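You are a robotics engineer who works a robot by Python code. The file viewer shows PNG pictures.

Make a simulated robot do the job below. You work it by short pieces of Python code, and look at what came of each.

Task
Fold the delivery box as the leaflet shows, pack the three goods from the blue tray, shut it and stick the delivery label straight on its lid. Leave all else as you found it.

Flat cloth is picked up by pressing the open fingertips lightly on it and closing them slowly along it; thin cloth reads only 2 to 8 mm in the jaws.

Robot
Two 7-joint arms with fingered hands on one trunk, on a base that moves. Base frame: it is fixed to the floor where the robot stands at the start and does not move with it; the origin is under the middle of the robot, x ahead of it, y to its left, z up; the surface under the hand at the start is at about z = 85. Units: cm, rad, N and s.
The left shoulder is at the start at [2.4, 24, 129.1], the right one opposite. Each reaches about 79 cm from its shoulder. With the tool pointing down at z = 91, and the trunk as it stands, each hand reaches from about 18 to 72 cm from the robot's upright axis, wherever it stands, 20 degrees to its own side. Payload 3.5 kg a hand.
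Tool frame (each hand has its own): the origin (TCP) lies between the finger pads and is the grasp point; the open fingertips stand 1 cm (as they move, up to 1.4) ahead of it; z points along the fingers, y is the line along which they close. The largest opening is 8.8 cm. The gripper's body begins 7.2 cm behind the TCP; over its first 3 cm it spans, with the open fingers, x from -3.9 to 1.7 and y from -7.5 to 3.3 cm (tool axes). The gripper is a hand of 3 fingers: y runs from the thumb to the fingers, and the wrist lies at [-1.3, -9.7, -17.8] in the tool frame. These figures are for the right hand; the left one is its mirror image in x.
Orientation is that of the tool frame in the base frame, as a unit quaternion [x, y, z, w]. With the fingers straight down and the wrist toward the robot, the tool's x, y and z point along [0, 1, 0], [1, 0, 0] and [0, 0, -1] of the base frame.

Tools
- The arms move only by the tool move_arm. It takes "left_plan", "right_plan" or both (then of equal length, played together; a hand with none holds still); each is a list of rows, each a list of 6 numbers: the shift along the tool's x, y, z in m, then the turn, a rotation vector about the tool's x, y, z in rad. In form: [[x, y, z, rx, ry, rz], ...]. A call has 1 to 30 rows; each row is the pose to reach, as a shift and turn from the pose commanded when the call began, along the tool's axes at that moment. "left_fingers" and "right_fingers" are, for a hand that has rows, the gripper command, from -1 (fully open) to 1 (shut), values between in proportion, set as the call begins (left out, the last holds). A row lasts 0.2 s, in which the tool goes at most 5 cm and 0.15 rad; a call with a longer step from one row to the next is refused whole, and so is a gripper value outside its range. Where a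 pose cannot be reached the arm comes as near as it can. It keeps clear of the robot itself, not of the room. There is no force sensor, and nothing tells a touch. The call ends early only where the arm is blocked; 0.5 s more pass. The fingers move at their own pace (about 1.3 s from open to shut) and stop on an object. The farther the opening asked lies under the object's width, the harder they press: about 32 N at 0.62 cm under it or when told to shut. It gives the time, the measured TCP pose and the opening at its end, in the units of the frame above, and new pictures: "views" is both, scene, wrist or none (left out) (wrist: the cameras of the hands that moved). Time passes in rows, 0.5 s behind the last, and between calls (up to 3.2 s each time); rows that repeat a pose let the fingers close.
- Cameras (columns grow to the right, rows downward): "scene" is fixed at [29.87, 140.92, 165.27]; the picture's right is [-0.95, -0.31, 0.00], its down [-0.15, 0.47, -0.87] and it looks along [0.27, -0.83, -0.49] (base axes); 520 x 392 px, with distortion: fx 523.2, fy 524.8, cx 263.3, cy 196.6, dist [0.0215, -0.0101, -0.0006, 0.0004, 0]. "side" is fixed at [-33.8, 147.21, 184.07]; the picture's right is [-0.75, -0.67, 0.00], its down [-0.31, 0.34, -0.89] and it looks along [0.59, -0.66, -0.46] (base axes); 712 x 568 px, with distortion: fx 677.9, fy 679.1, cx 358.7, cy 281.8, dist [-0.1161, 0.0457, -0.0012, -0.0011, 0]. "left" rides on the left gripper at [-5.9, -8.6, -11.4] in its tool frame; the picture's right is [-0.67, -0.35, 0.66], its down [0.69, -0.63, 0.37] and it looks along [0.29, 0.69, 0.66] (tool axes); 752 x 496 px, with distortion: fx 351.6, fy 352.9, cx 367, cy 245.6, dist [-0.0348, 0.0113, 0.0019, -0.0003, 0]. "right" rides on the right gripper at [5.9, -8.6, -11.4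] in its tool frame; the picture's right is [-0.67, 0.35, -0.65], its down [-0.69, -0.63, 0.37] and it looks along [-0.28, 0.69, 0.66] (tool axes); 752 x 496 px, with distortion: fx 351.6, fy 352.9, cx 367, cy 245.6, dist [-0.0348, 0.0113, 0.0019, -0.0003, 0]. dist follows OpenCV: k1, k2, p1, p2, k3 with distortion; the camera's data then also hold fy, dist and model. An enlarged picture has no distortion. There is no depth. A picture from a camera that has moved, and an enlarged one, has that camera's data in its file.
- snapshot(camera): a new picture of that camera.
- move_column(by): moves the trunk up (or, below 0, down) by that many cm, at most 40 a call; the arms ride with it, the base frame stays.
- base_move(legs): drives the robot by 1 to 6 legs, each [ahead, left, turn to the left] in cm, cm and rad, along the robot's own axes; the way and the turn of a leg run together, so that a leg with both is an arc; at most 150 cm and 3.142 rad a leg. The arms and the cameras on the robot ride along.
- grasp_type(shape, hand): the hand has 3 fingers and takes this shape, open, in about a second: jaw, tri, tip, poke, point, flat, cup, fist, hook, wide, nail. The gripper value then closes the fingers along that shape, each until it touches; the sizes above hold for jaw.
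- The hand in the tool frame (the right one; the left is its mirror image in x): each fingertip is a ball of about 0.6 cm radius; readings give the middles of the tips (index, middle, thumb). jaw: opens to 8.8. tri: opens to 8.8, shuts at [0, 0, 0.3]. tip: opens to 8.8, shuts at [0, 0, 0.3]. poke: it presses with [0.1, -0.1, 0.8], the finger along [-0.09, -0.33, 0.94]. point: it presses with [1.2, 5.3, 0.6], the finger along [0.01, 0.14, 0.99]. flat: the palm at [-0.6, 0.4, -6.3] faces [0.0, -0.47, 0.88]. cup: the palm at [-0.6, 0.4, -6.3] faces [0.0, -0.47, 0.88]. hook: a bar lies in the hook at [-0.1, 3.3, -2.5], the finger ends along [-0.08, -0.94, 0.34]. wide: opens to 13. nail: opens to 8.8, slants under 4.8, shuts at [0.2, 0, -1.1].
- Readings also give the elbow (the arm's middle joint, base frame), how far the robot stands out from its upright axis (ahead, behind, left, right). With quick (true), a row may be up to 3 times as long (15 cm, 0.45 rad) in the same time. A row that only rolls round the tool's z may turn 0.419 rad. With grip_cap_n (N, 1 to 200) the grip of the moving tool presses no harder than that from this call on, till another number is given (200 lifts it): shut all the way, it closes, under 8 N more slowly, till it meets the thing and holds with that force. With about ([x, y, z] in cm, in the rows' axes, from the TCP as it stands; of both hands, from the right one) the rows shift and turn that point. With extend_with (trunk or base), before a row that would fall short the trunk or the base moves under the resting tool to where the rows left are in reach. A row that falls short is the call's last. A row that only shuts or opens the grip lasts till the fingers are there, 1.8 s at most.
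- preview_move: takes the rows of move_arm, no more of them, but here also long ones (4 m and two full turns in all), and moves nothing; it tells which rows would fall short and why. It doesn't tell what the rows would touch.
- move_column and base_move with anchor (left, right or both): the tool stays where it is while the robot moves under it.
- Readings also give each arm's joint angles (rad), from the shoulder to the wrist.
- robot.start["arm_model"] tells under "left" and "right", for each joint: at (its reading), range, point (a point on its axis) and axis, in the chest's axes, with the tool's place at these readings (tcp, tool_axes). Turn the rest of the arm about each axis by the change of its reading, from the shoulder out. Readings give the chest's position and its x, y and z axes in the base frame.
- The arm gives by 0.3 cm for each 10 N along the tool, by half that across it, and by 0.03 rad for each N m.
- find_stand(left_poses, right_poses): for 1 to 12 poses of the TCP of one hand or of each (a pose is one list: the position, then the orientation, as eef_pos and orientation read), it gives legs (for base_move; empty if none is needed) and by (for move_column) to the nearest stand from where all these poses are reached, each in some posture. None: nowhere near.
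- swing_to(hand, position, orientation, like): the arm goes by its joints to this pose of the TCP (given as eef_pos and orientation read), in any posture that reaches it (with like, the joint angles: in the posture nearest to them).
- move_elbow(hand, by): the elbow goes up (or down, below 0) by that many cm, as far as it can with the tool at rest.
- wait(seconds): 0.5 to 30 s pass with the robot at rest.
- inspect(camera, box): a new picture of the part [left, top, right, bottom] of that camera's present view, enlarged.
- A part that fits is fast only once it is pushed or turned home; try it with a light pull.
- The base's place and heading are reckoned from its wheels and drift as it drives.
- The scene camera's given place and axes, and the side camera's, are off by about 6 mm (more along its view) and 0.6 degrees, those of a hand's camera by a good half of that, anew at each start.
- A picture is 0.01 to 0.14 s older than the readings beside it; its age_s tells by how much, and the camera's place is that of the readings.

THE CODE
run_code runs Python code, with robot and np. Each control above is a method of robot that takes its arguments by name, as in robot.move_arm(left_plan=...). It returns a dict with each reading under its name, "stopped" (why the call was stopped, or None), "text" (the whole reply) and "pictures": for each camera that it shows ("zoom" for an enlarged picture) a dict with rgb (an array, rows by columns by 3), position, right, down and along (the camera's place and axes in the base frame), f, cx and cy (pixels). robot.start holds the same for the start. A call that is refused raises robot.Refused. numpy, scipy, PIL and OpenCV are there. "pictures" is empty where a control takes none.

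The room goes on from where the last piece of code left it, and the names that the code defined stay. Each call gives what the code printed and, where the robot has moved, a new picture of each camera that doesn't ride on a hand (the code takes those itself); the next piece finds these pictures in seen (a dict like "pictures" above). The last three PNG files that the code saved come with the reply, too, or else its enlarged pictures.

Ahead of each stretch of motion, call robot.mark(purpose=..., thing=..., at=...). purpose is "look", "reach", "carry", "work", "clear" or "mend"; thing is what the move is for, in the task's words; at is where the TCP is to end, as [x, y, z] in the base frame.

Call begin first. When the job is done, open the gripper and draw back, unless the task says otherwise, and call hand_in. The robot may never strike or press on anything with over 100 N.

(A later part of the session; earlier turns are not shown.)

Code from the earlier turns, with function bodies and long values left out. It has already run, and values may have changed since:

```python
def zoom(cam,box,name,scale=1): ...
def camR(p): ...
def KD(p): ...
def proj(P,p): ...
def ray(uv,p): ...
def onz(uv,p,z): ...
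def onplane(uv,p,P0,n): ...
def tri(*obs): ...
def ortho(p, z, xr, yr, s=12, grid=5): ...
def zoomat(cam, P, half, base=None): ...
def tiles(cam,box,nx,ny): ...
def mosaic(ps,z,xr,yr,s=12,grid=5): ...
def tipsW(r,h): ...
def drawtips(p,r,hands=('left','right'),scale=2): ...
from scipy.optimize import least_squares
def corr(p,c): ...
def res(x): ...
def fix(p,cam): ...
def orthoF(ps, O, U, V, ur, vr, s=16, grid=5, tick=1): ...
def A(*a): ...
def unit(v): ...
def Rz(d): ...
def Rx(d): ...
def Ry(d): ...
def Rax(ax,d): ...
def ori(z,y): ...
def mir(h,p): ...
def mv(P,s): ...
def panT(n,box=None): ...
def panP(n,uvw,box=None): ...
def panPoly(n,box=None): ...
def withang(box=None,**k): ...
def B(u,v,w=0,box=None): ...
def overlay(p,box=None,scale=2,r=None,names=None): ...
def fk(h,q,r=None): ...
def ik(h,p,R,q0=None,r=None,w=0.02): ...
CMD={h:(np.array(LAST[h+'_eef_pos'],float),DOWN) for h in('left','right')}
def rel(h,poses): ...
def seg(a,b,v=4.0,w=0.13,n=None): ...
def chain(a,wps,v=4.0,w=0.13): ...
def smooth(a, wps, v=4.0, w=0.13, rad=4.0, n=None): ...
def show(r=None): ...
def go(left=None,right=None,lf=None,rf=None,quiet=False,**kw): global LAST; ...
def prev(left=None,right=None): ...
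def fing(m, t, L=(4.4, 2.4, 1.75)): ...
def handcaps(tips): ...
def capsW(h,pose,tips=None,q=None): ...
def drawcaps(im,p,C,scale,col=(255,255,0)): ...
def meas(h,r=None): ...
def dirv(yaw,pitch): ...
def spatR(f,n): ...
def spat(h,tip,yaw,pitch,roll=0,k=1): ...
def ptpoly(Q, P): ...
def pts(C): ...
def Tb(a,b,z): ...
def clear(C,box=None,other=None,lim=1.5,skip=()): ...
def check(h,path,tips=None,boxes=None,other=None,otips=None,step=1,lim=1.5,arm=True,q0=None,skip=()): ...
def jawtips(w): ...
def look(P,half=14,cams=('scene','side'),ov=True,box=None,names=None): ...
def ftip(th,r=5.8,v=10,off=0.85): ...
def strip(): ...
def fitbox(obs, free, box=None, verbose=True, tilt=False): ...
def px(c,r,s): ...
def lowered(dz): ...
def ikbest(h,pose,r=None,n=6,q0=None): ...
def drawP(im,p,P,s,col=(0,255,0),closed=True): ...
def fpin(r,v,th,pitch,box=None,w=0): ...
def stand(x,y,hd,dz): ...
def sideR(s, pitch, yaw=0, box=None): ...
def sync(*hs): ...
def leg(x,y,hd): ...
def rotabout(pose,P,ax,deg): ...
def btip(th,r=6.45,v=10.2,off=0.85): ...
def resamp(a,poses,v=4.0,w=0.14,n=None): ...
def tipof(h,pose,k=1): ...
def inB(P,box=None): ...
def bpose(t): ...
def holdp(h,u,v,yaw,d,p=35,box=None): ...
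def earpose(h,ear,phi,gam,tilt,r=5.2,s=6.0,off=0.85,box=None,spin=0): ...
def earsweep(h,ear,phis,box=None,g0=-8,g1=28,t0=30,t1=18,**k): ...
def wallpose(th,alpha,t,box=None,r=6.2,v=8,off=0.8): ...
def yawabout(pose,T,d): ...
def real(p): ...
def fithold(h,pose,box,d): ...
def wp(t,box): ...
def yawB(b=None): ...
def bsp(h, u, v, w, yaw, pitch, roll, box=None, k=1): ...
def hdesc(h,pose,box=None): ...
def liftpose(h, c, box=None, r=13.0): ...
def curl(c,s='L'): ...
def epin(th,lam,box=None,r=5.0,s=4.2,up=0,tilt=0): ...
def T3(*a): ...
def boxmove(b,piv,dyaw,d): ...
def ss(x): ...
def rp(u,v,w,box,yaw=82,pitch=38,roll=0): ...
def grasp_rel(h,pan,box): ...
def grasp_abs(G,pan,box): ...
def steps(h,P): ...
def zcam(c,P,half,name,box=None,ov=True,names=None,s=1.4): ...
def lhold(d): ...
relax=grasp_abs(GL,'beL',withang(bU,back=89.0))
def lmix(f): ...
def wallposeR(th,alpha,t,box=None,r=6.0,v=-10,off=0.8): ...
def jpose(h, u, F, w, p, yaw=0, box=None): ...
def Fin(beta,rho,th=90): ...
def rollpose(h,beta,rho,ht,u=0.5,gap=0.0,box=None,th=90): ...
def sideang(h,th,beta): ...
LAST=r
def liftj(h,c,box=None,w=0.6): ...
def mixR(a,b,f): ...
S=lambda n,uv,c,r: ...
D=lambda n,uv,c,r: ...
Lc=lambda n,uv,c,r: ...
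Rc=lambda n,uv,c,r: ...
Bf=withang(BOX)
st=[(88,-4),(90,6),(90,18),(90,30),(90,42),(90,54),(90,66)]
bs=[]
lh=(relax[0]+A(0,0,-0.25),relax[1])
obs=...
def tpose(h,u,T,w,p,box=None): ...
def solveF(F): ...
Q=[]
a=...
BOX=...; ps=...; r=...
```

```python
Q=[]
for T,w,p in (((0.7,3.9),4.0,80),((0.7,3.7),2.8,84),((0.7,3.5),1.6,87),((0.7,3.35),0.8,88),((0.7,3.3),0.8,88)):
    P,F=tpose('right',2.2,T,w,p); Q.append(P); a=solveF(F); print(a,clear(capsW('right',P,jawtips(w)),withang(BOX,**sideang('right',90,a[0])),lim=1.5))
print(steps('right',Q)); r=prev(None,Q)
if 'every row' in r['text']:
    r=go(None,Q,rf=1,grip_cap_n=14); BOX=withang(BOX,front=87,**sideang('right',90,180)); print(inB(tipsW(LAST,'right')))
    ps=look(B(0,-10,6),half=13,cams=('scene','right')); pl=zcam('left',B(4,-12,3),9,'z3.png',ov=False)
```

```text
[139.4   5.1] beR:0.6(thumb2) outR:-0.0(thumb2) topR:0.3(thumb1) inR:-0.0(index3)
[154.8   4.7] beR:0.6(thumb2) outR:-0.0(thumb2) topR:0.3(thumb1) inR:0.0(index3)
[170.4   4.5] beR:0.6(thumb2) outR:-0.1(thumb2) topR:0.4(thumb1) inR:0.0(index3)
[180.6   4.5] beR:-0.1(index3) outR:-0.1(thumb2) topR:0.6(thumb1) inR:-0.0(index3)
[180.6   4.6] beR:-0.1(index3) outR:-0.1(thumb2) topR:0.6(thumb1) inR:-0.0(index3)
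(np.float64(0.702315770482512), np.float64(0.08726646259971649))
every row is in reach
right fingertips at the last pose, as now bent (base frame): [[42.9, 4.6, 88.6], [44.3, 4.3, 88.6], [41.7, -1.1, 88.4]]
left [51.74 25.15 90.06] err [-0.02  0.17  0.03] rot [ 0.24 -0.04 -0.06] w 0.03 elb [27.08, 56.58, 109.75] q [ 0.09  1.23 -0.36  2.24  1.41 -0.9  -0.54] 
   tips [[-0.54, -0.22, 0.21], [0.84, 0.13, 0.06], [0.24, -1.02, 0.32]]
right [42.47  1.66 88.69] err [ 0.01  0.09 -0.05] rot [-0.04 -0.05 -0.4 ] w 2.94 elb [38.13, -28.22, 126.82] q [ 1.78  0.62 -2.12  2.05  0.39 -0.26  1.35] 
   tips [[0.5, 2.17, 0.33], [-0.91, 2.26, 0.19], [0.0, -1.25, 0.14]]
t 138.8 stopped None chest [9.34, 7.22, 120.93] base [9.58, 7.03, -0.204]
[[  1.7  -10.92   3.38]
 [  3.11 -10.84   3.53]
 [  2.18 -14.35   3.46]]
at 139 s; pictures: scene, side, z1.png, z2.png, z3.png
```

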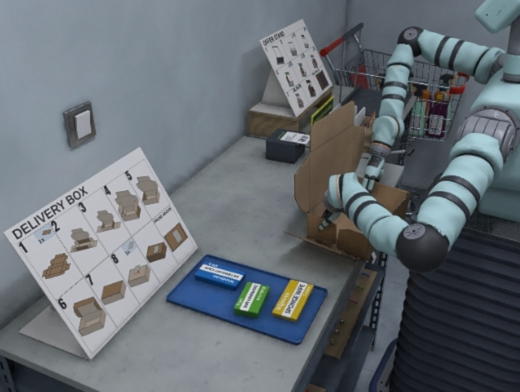

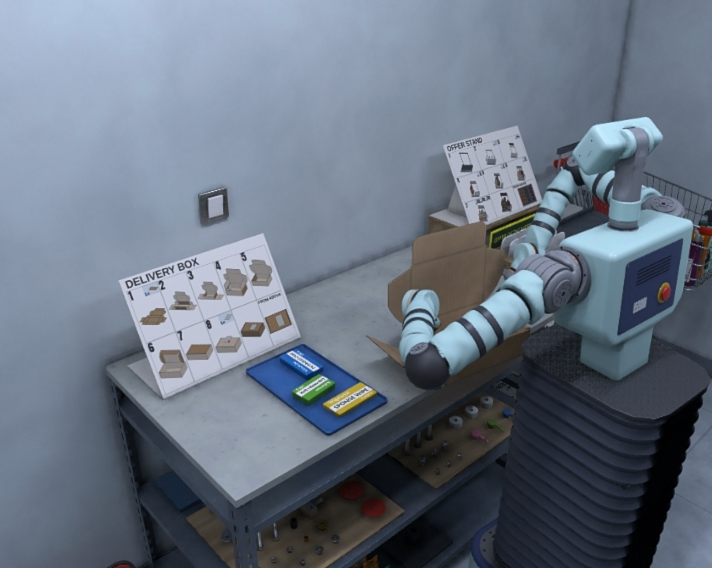

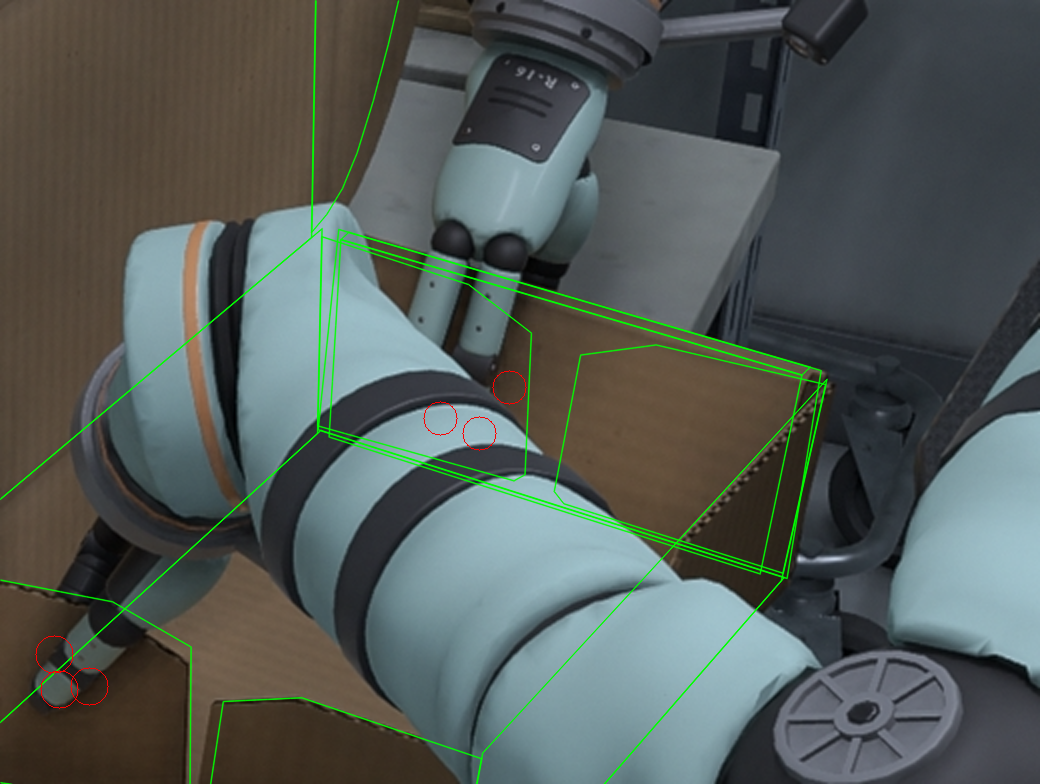

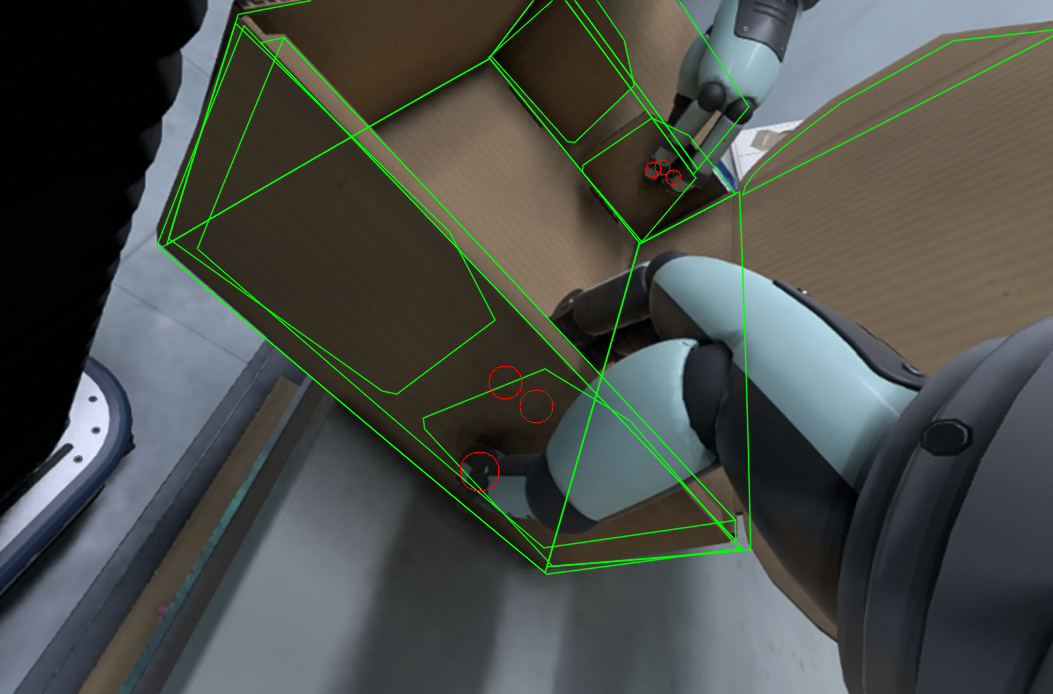

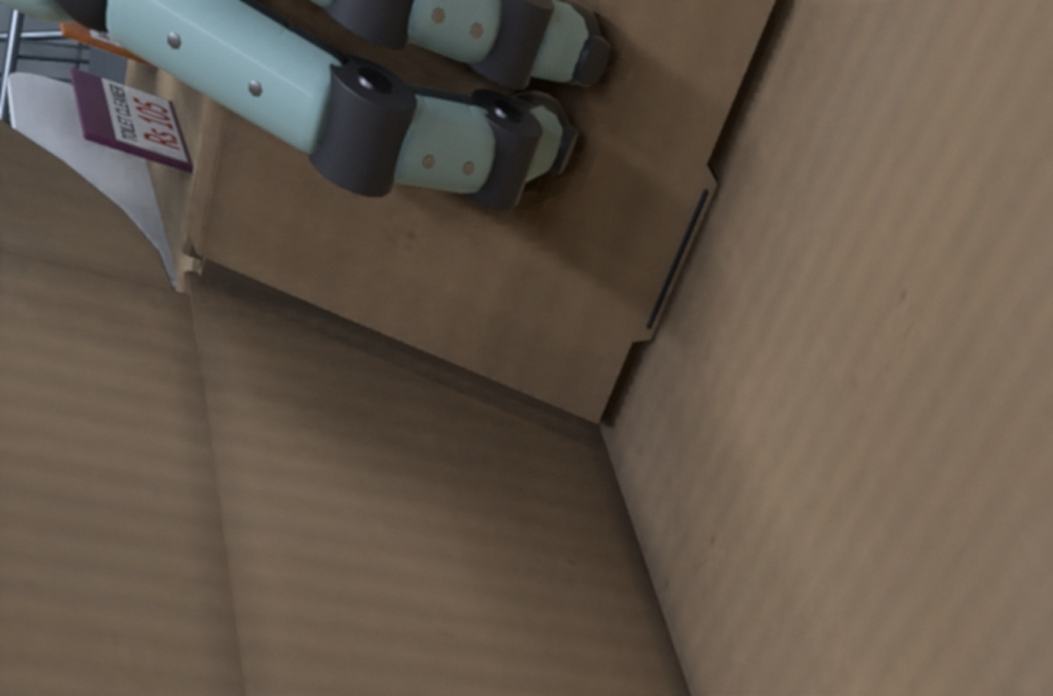

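```python
pl=zcam('left',B(4.5,-11,0.5),3,'z1.png',ov=False); pr=zcam('right',B(-7,-13,7.9),3,'z2.png',ov=False); pr2=zcam('right',B(7.5,-13,7.9),3,'z3.png',ov=False)
```

```text
at 139 s; pictures: z1.png, z2.png, z3.png
```

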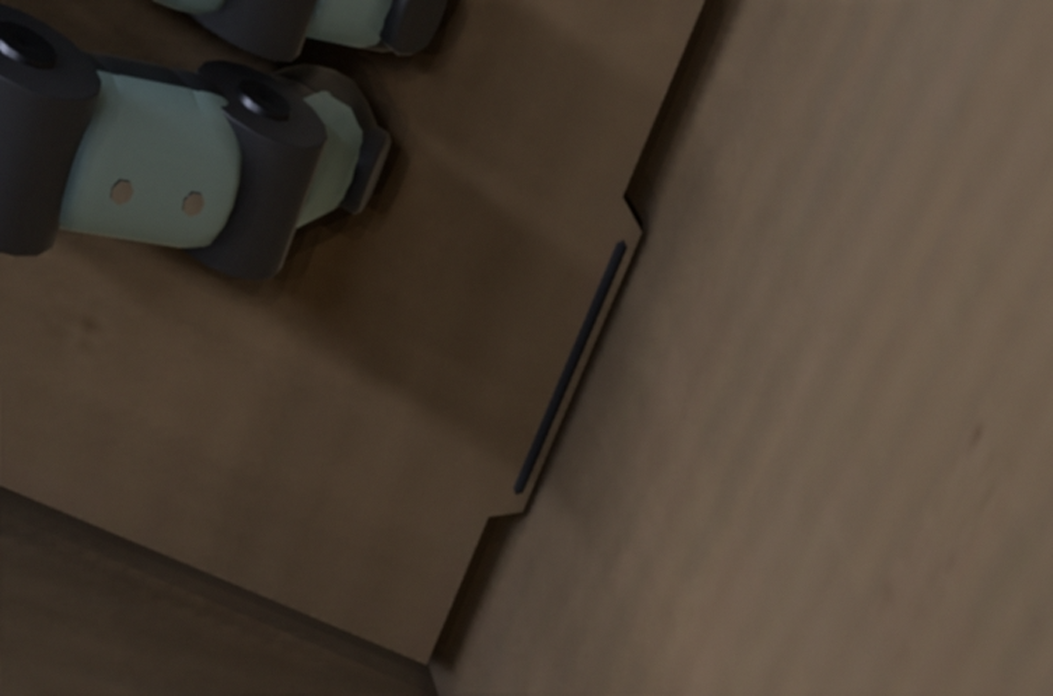

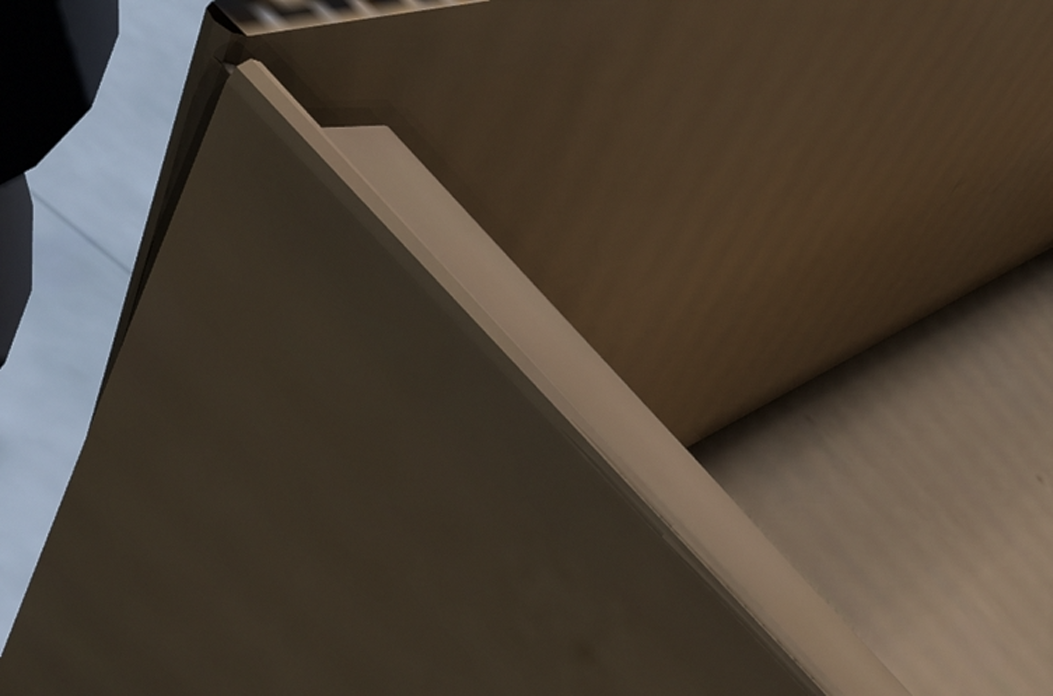

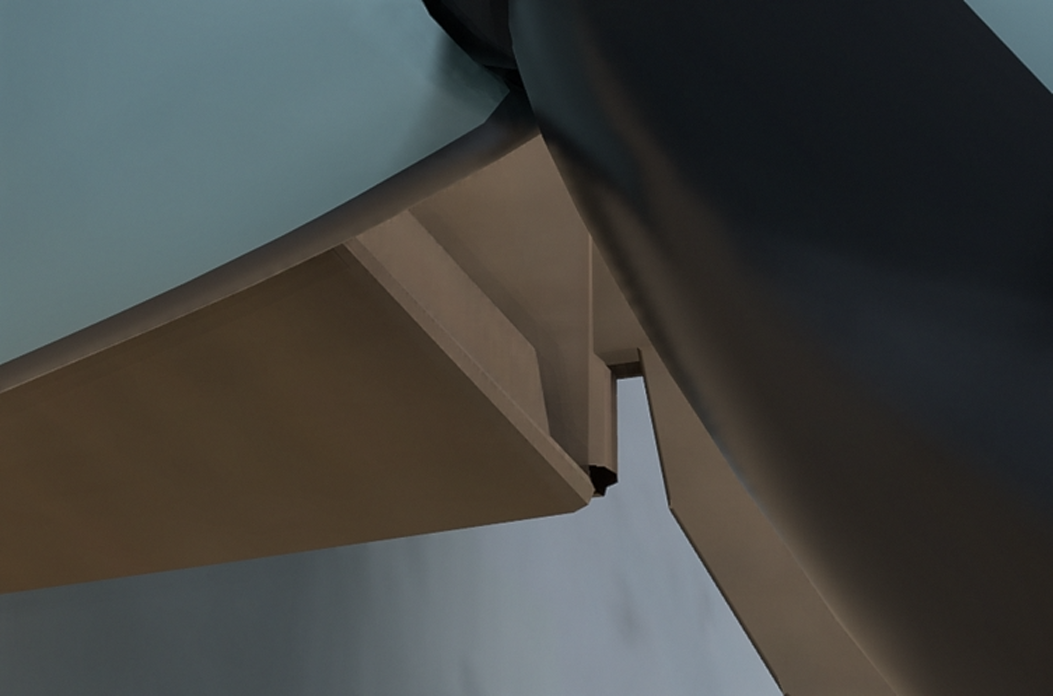

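```python
Q=[tpose('right',2.2,(0.7,3.3),0.8,p)[0] for p in (84,80,80,80)]
r=go(None,Q,rf=1,grip_cap_n=200); print(inB(tipsW(LAST,'right')))
pl=zcam('left',B(4,-12,3),7,'z1.png',ov=False); pr=zcam('right',B(-4,-13,6),7,'z2.png',ov=False)
```

```text
left [51.75 25.16 90.06] err [-0.01  0.18  0.03] rot [ 0.24 -0.04 -0.06] w 0.03 elb [27.11, 56.53, 109.79] q [ 0.09  1.24 -0.36  2.24  1.42 -0.9  -0.55] 
   tips [[-0.54, -0.22, 0.21], [0.84, 0.13, 0.06], [0.24, -1.02, 0.32]]
right [42.48  1.47 88.96] err [ 0.04 -0.04  0.09] rot [-0.38 -0.   -0.34] w 2.01 elb [36.29, -32.68, 123.42] q [ 1.61  0.74 -2.    2.08  0.26 -0.24  1.29] 
   tips [[0.52, 1.71, 0.38], [-0.88, 1.91, 0.28], [0.0, -1.0, 0.14]]
t 140.8 stopped None chest [9.34, 7.2, 120.93] base [9.58, 7.03, -0.204]
[[  1.74 -11.53   3.82]
 [  3.14 -11.36   3.96]
 [  2.24 -14.25   3.6 ]]
at 141 s; pictures: scene, side, z1.png, z2.png
```

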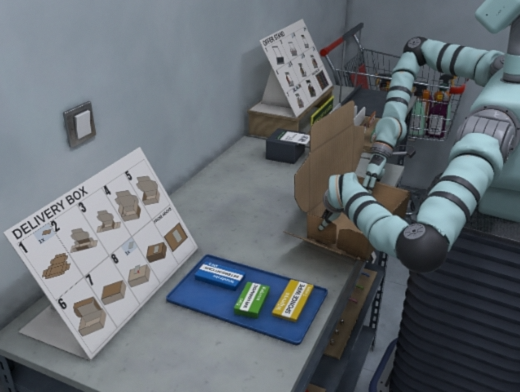

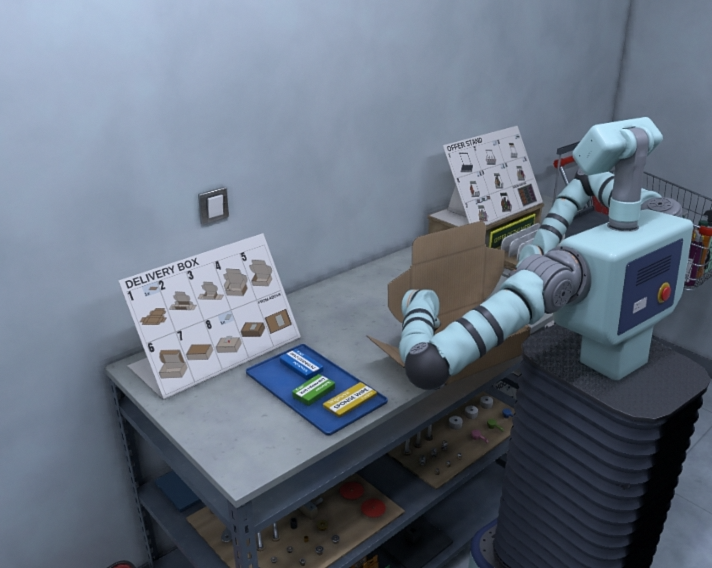

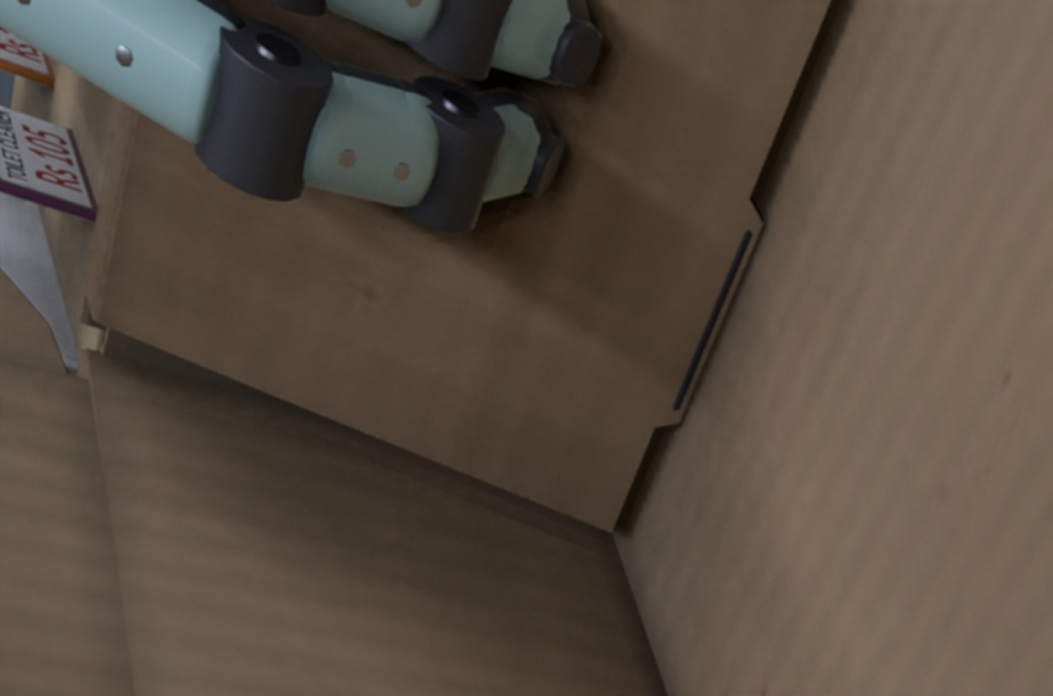

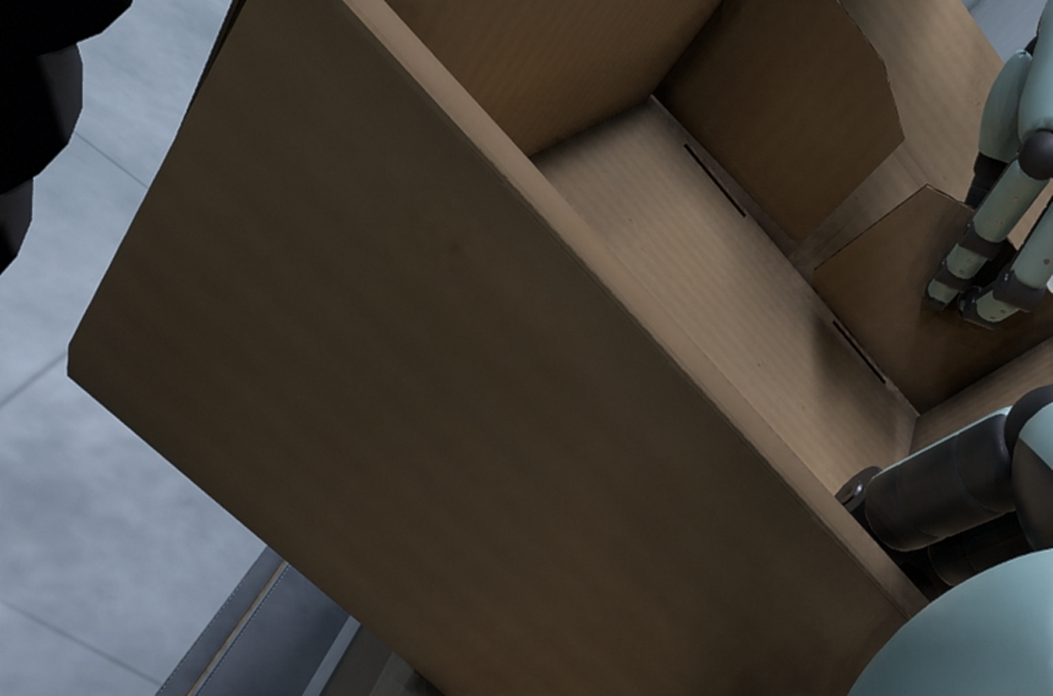

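```python
Q=[tpose('right',2.2,(0.7,3.35),0.8,p)[0] for p in (76,72,72)]
print(clear(capsW('right',Q[-1],jawtips(1.2)),BOX,lim=1.5))
r=go(None,Q,rf=1); print(inB(tipsW(LAST,'right')))
pl=zcam('left',B(4,-12,3),7,'z1.png',ov=False); pr=zcam('right',B(-4,-13,6),7,'z2.png',ov=False)
```

```text
beR:-0.0(index3) outR:0.2(thumb2) topR:0.5(index1) inR:0.0(index3)
left [51.78 25.2  90.05] err [0.02 0.22 0.02] rot [ 0.21 -0.04  0.05] w 0.03 elb [27.11, 56.53, 109.79] q [ 0.09  1.24 -0.36  2.24  1.41 -0.9  -0.54] 
   tips [[-0.54, -0.22, 0.21], [0.75, -0.05, -0.08], [0.2, -1.08, 0.27]]
right [42.33  1.42 89.04] err [-0.09 -0.01 -0.01] rot [-0.87  0.22 -0.59] w 1.31 elb [33.66, -36.03, 119.31] q [ 1.43  0.84 -1.87  2.08  0.13 -0.18  1.23] 
   tips [[0.65, 1.17, 0.23], [-1.05, 1.21, 0.16], [0.06, -0.5, -0.04]]
t 141.9 stopped None chest [9.34, 7.21, 120.93] base [9.58, 7.03, -0.204]
[[  1.48 -12.18   4.11]
 [  3.18 -12.18   4.19]
 [  2.05 -13.86   3.88]]
at 142 s; pictures: scene, side, z1.png, z2.png
```

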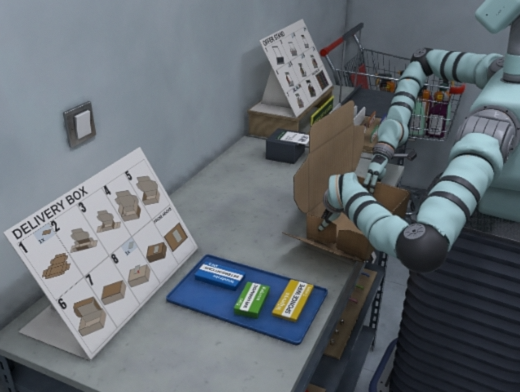

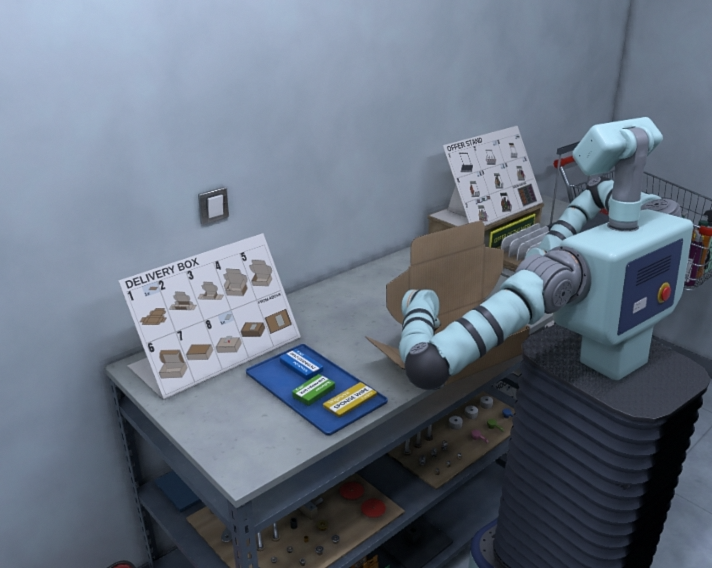

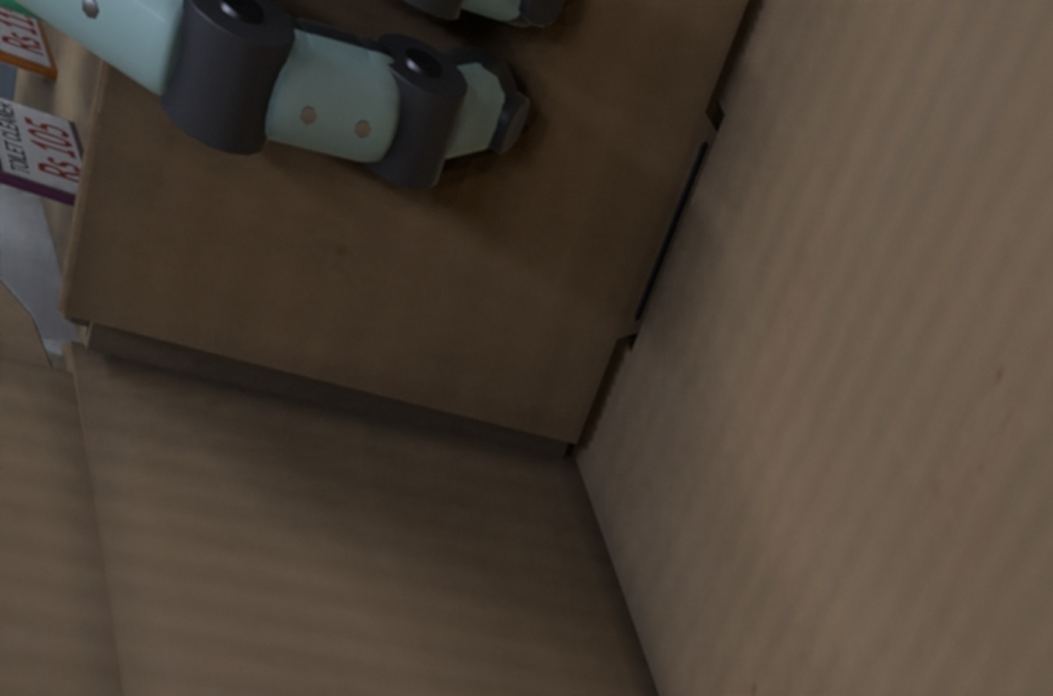

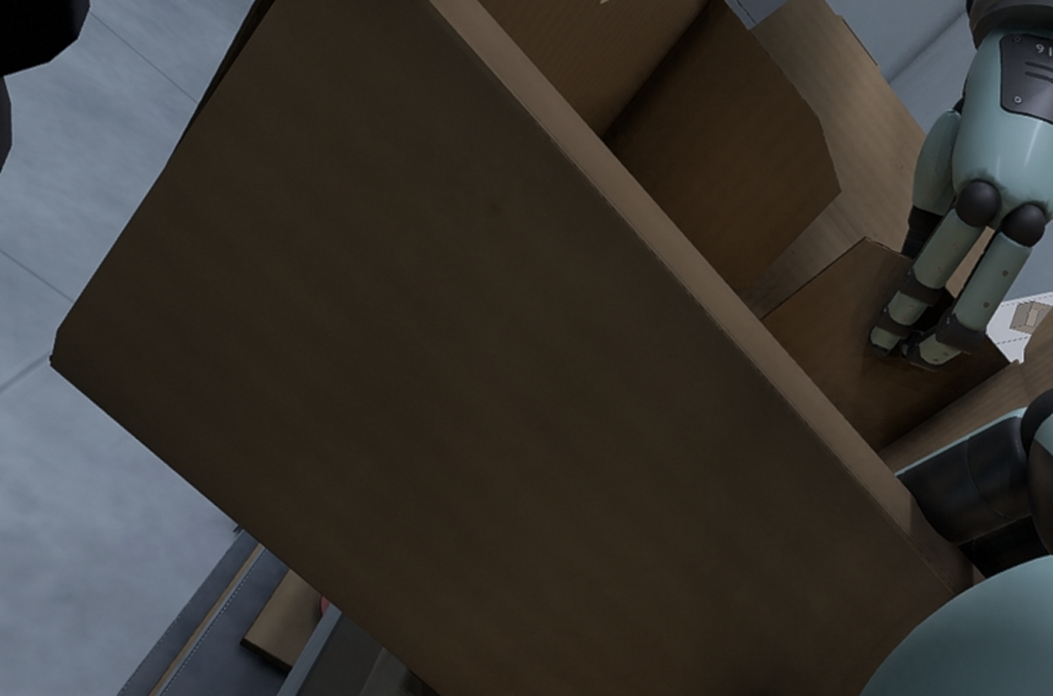

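```python
Q=[tpose('right',2.2,(0.6,h_),0.6,p)[0] for p,h_ in ((80,3.4),(87,3.35),(93,3.3))]
print(clear(capsW('right',Q[-1],jawtips(0.7)),BOX,lim=1.5))
r=go(None,Q); print(inB(tipsW(LAST,'right')))
pl=zcam('left',B(4.5,-12.5,1),3,'z1.png',ov=False); pr=zcam('right',B(-7,-13,7.9),3,'z2.png',ov=False); pr2=zcam('right',B(7.5,-13,7.9),3,'z3.png',ov=False)
```

```text
beR:-0.2(index3) outR:-0.1(thumb2) topR:0.2(thumb1) inR:-0.1(index3)
left [51.74 25.2  90.06] err [-0.02  0.22  0.03] rot [ 0.35 -0.04 -0.04] w 0.03 elb [26.9, 56.47, 109.96] q [ 0.09  1.23 -0.36  2.24  1.41 -0.91 -0.54] 
   tips [[-0.54, -0.22, 0.21], [0.85, -0.12, -0.06], [0.11, -1.02, 0.29]]
right [42.32  1.7  88.77] err [-0.15  0.1   0.12] rot [ 0.12  0.13 -0.29] w 1.19 elb [38.85, -25.28, 129.44] q [ 1.89  0.54 -2.19  2.04  0.48 -0.24  1.36] 
   tips [[0.49, 0.98, 0.18], [-1.02, 1.19, 0.12], [0.06, -0.5, -0.04]]
t 142.9 stopped None chest [9.29, 7.28, 120.82] base [9.58, 7.03, -0.204]
[[  1.54 -12.13   3.49]
 [  3.05 -11.93   3.54]
 [  1.97 -13.6    3.79]]
at 143 s; pictures: scene, side, z1.png, z2.png, z3.png
```

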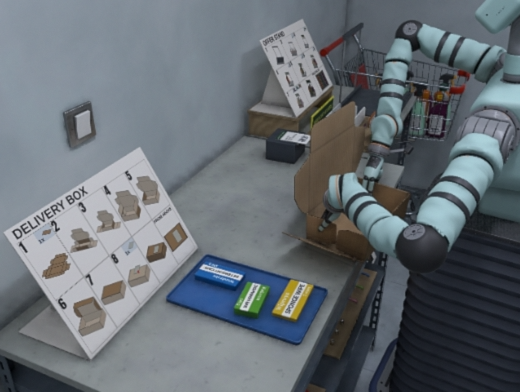

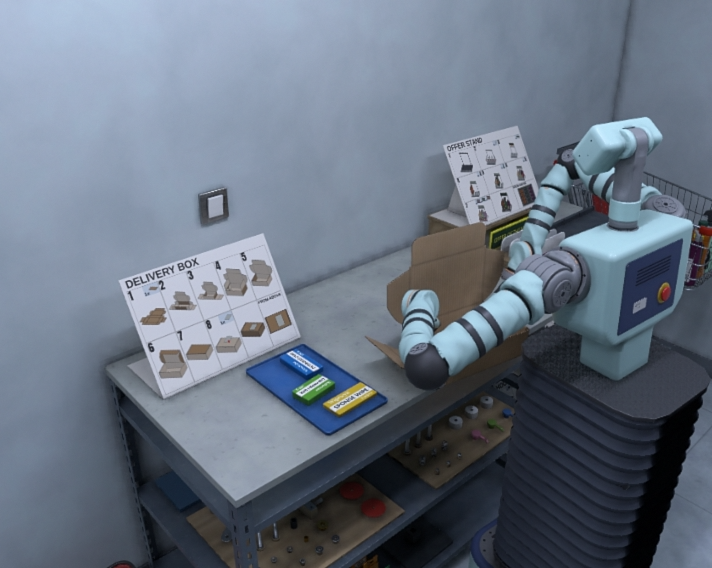

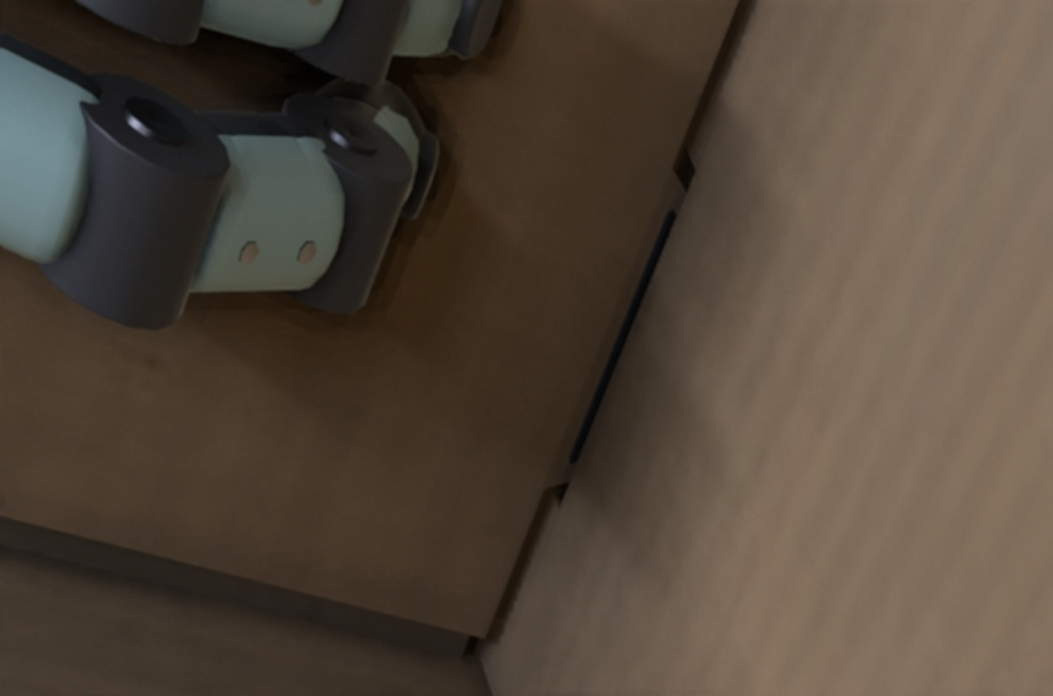

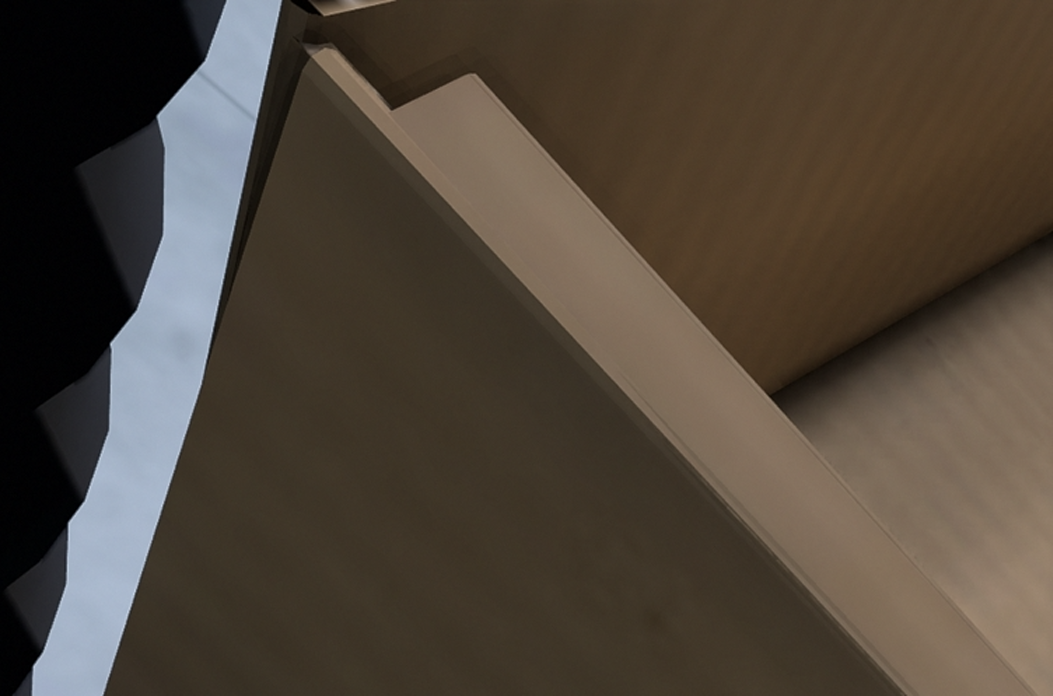

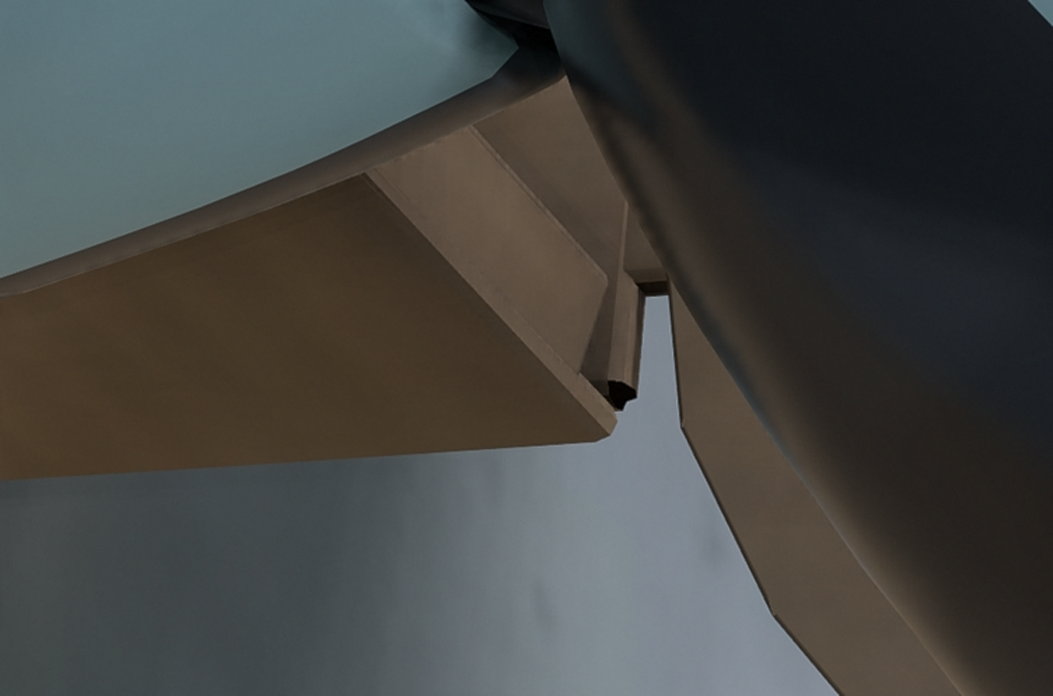

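```python
ps=look(B(2,0,13),half=25,cams=('scene','side','right'))
```

```text
at 143 s; pictures: z1.png, z2.png, z3.png
```

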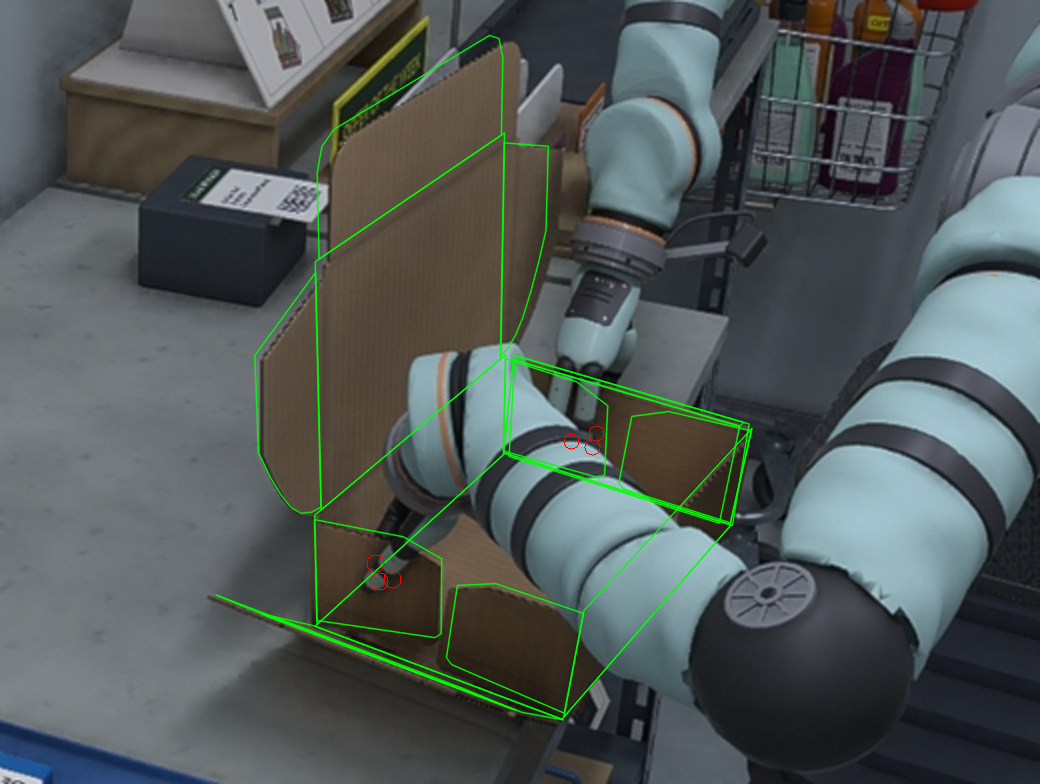

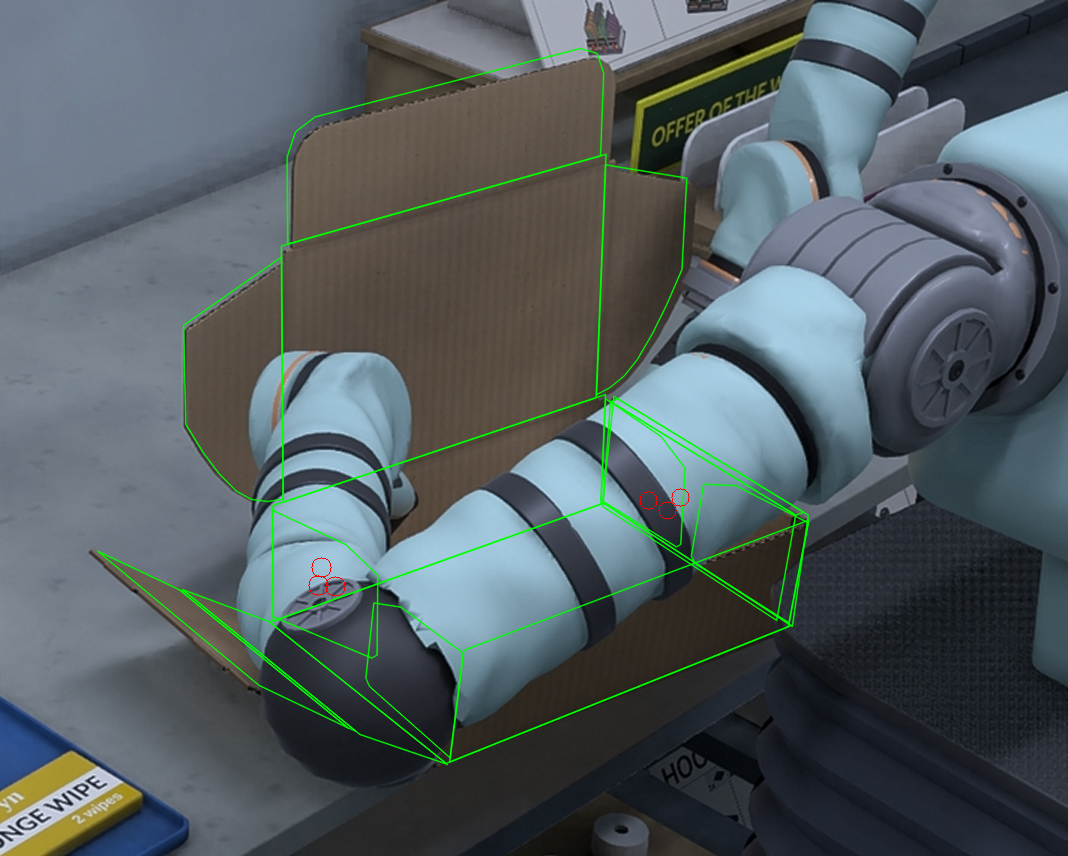

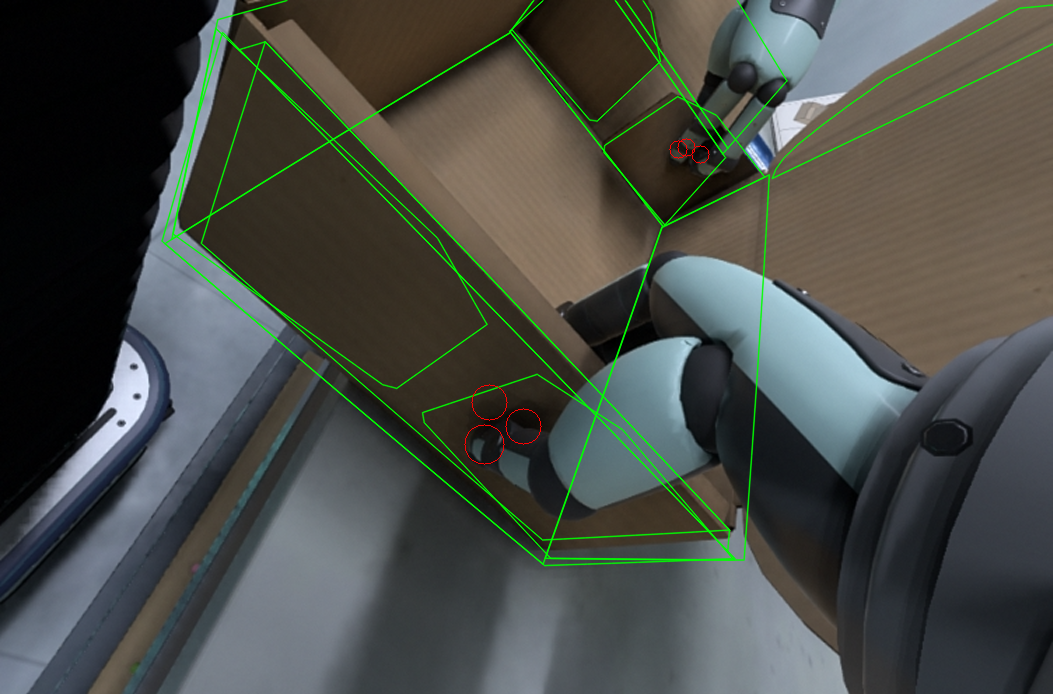

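```python
BOX['p']=BOX['p']+BOX['R'].apply([0,0.45,0]); BOX=withang(BOX,back=87,front=87.5)
Bs=withang(BOX); Be=withang(BOX); Be['p']=A(50.8,5.5,85.05); Be['R']=Rz(-6.1)
def carry(pose,b0,b1): d=b1['R']*b0['R'].inv(); return b1['p']+d.apply(pose[0]-b0['p']),d*pose[1]
def blerp(b0,b1,f): b=withang(b0); b['p']=b0['p']+(b1['p']-b0['p'])*f; b['R']=mixR(b0['R'],b1['R'],f); return b
fs=[0.12,0.35,0.62,0.86,1.0]
PLs=[carry(CMD['left'],Bs,blerp(Bs,Be,f)) for f in fs]; PRs=[carry(CMD['right'],Bs,blerp(Bs,Be,f)) for f in fs]
rhold0=PRs[-1]; PRs+=[(rhold0[0]+A(0,0,-0.8),rhold0[1])]
print(steps('left',PLs),steps('right',PRs)); r=prev(PLs,PRs)
if 'every row' in r['text']:
    robot.mark(purpose='carry',thing='delivery box',at=[float(v) for v in PRs[-1][0]])
    r=go(PLs,PRs); BOX=Be
    ps=look(B(2,0,10),half=25,cams=('scene','side','right'))
```

```text
(np.float64(2.663732945811311), np.float64(0.04746784541813811)) (np.float64(3.6211349538706212), np.float64(0.047467845418138026))
every row is in reach
left fingertips at the last pose, as now bent (base frame): [[56.2, 16.6, 89.6], [57.2, 16.7, 90.5], [56.6, 17.6, 89.8]]
right fingertips at the last pose, as now bent (base frame): [[51.1, -7.3, 87.7], [52.6, -7.4, 87.8], [51.3, -8.9, 88.0]]
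left [56.56 16.6  90.09] err [-0.04  0.22  0.06] rot [ 0.24 -0.12 -0.29] w 0.03 elb [33.94, 49.04, 103.19] q [ 0.4   0.91 -0.54  2.14  1.13 -1.22 -0.07] 
   tips [[-0.54, -0.22, 0.21], [0.85, -0.12, -0.06], [0.11, -1.02, 0.29]]
right [51.51 -8.35 88.63] err [-0.03 -0.08  0.78] rot [-0.21  0.07 -0.44] w 1.21 elb [38.01, -26.85, 130.22] q [ 1.91  0.6  -2.4   1.64  0.15  0.43  1.13] 
   tips [[0.49, 0.98, 0.18], [-0.88, 1.13, 0.09], [0.06, -0.5, -0.04]]
t 144.3 stopped None chest [9.38, 7.39, 120.99] base [9.58, 7.03, -0.204]
at 144 s; pictures: scene, side, z1.png, z2.png, z3.png
```

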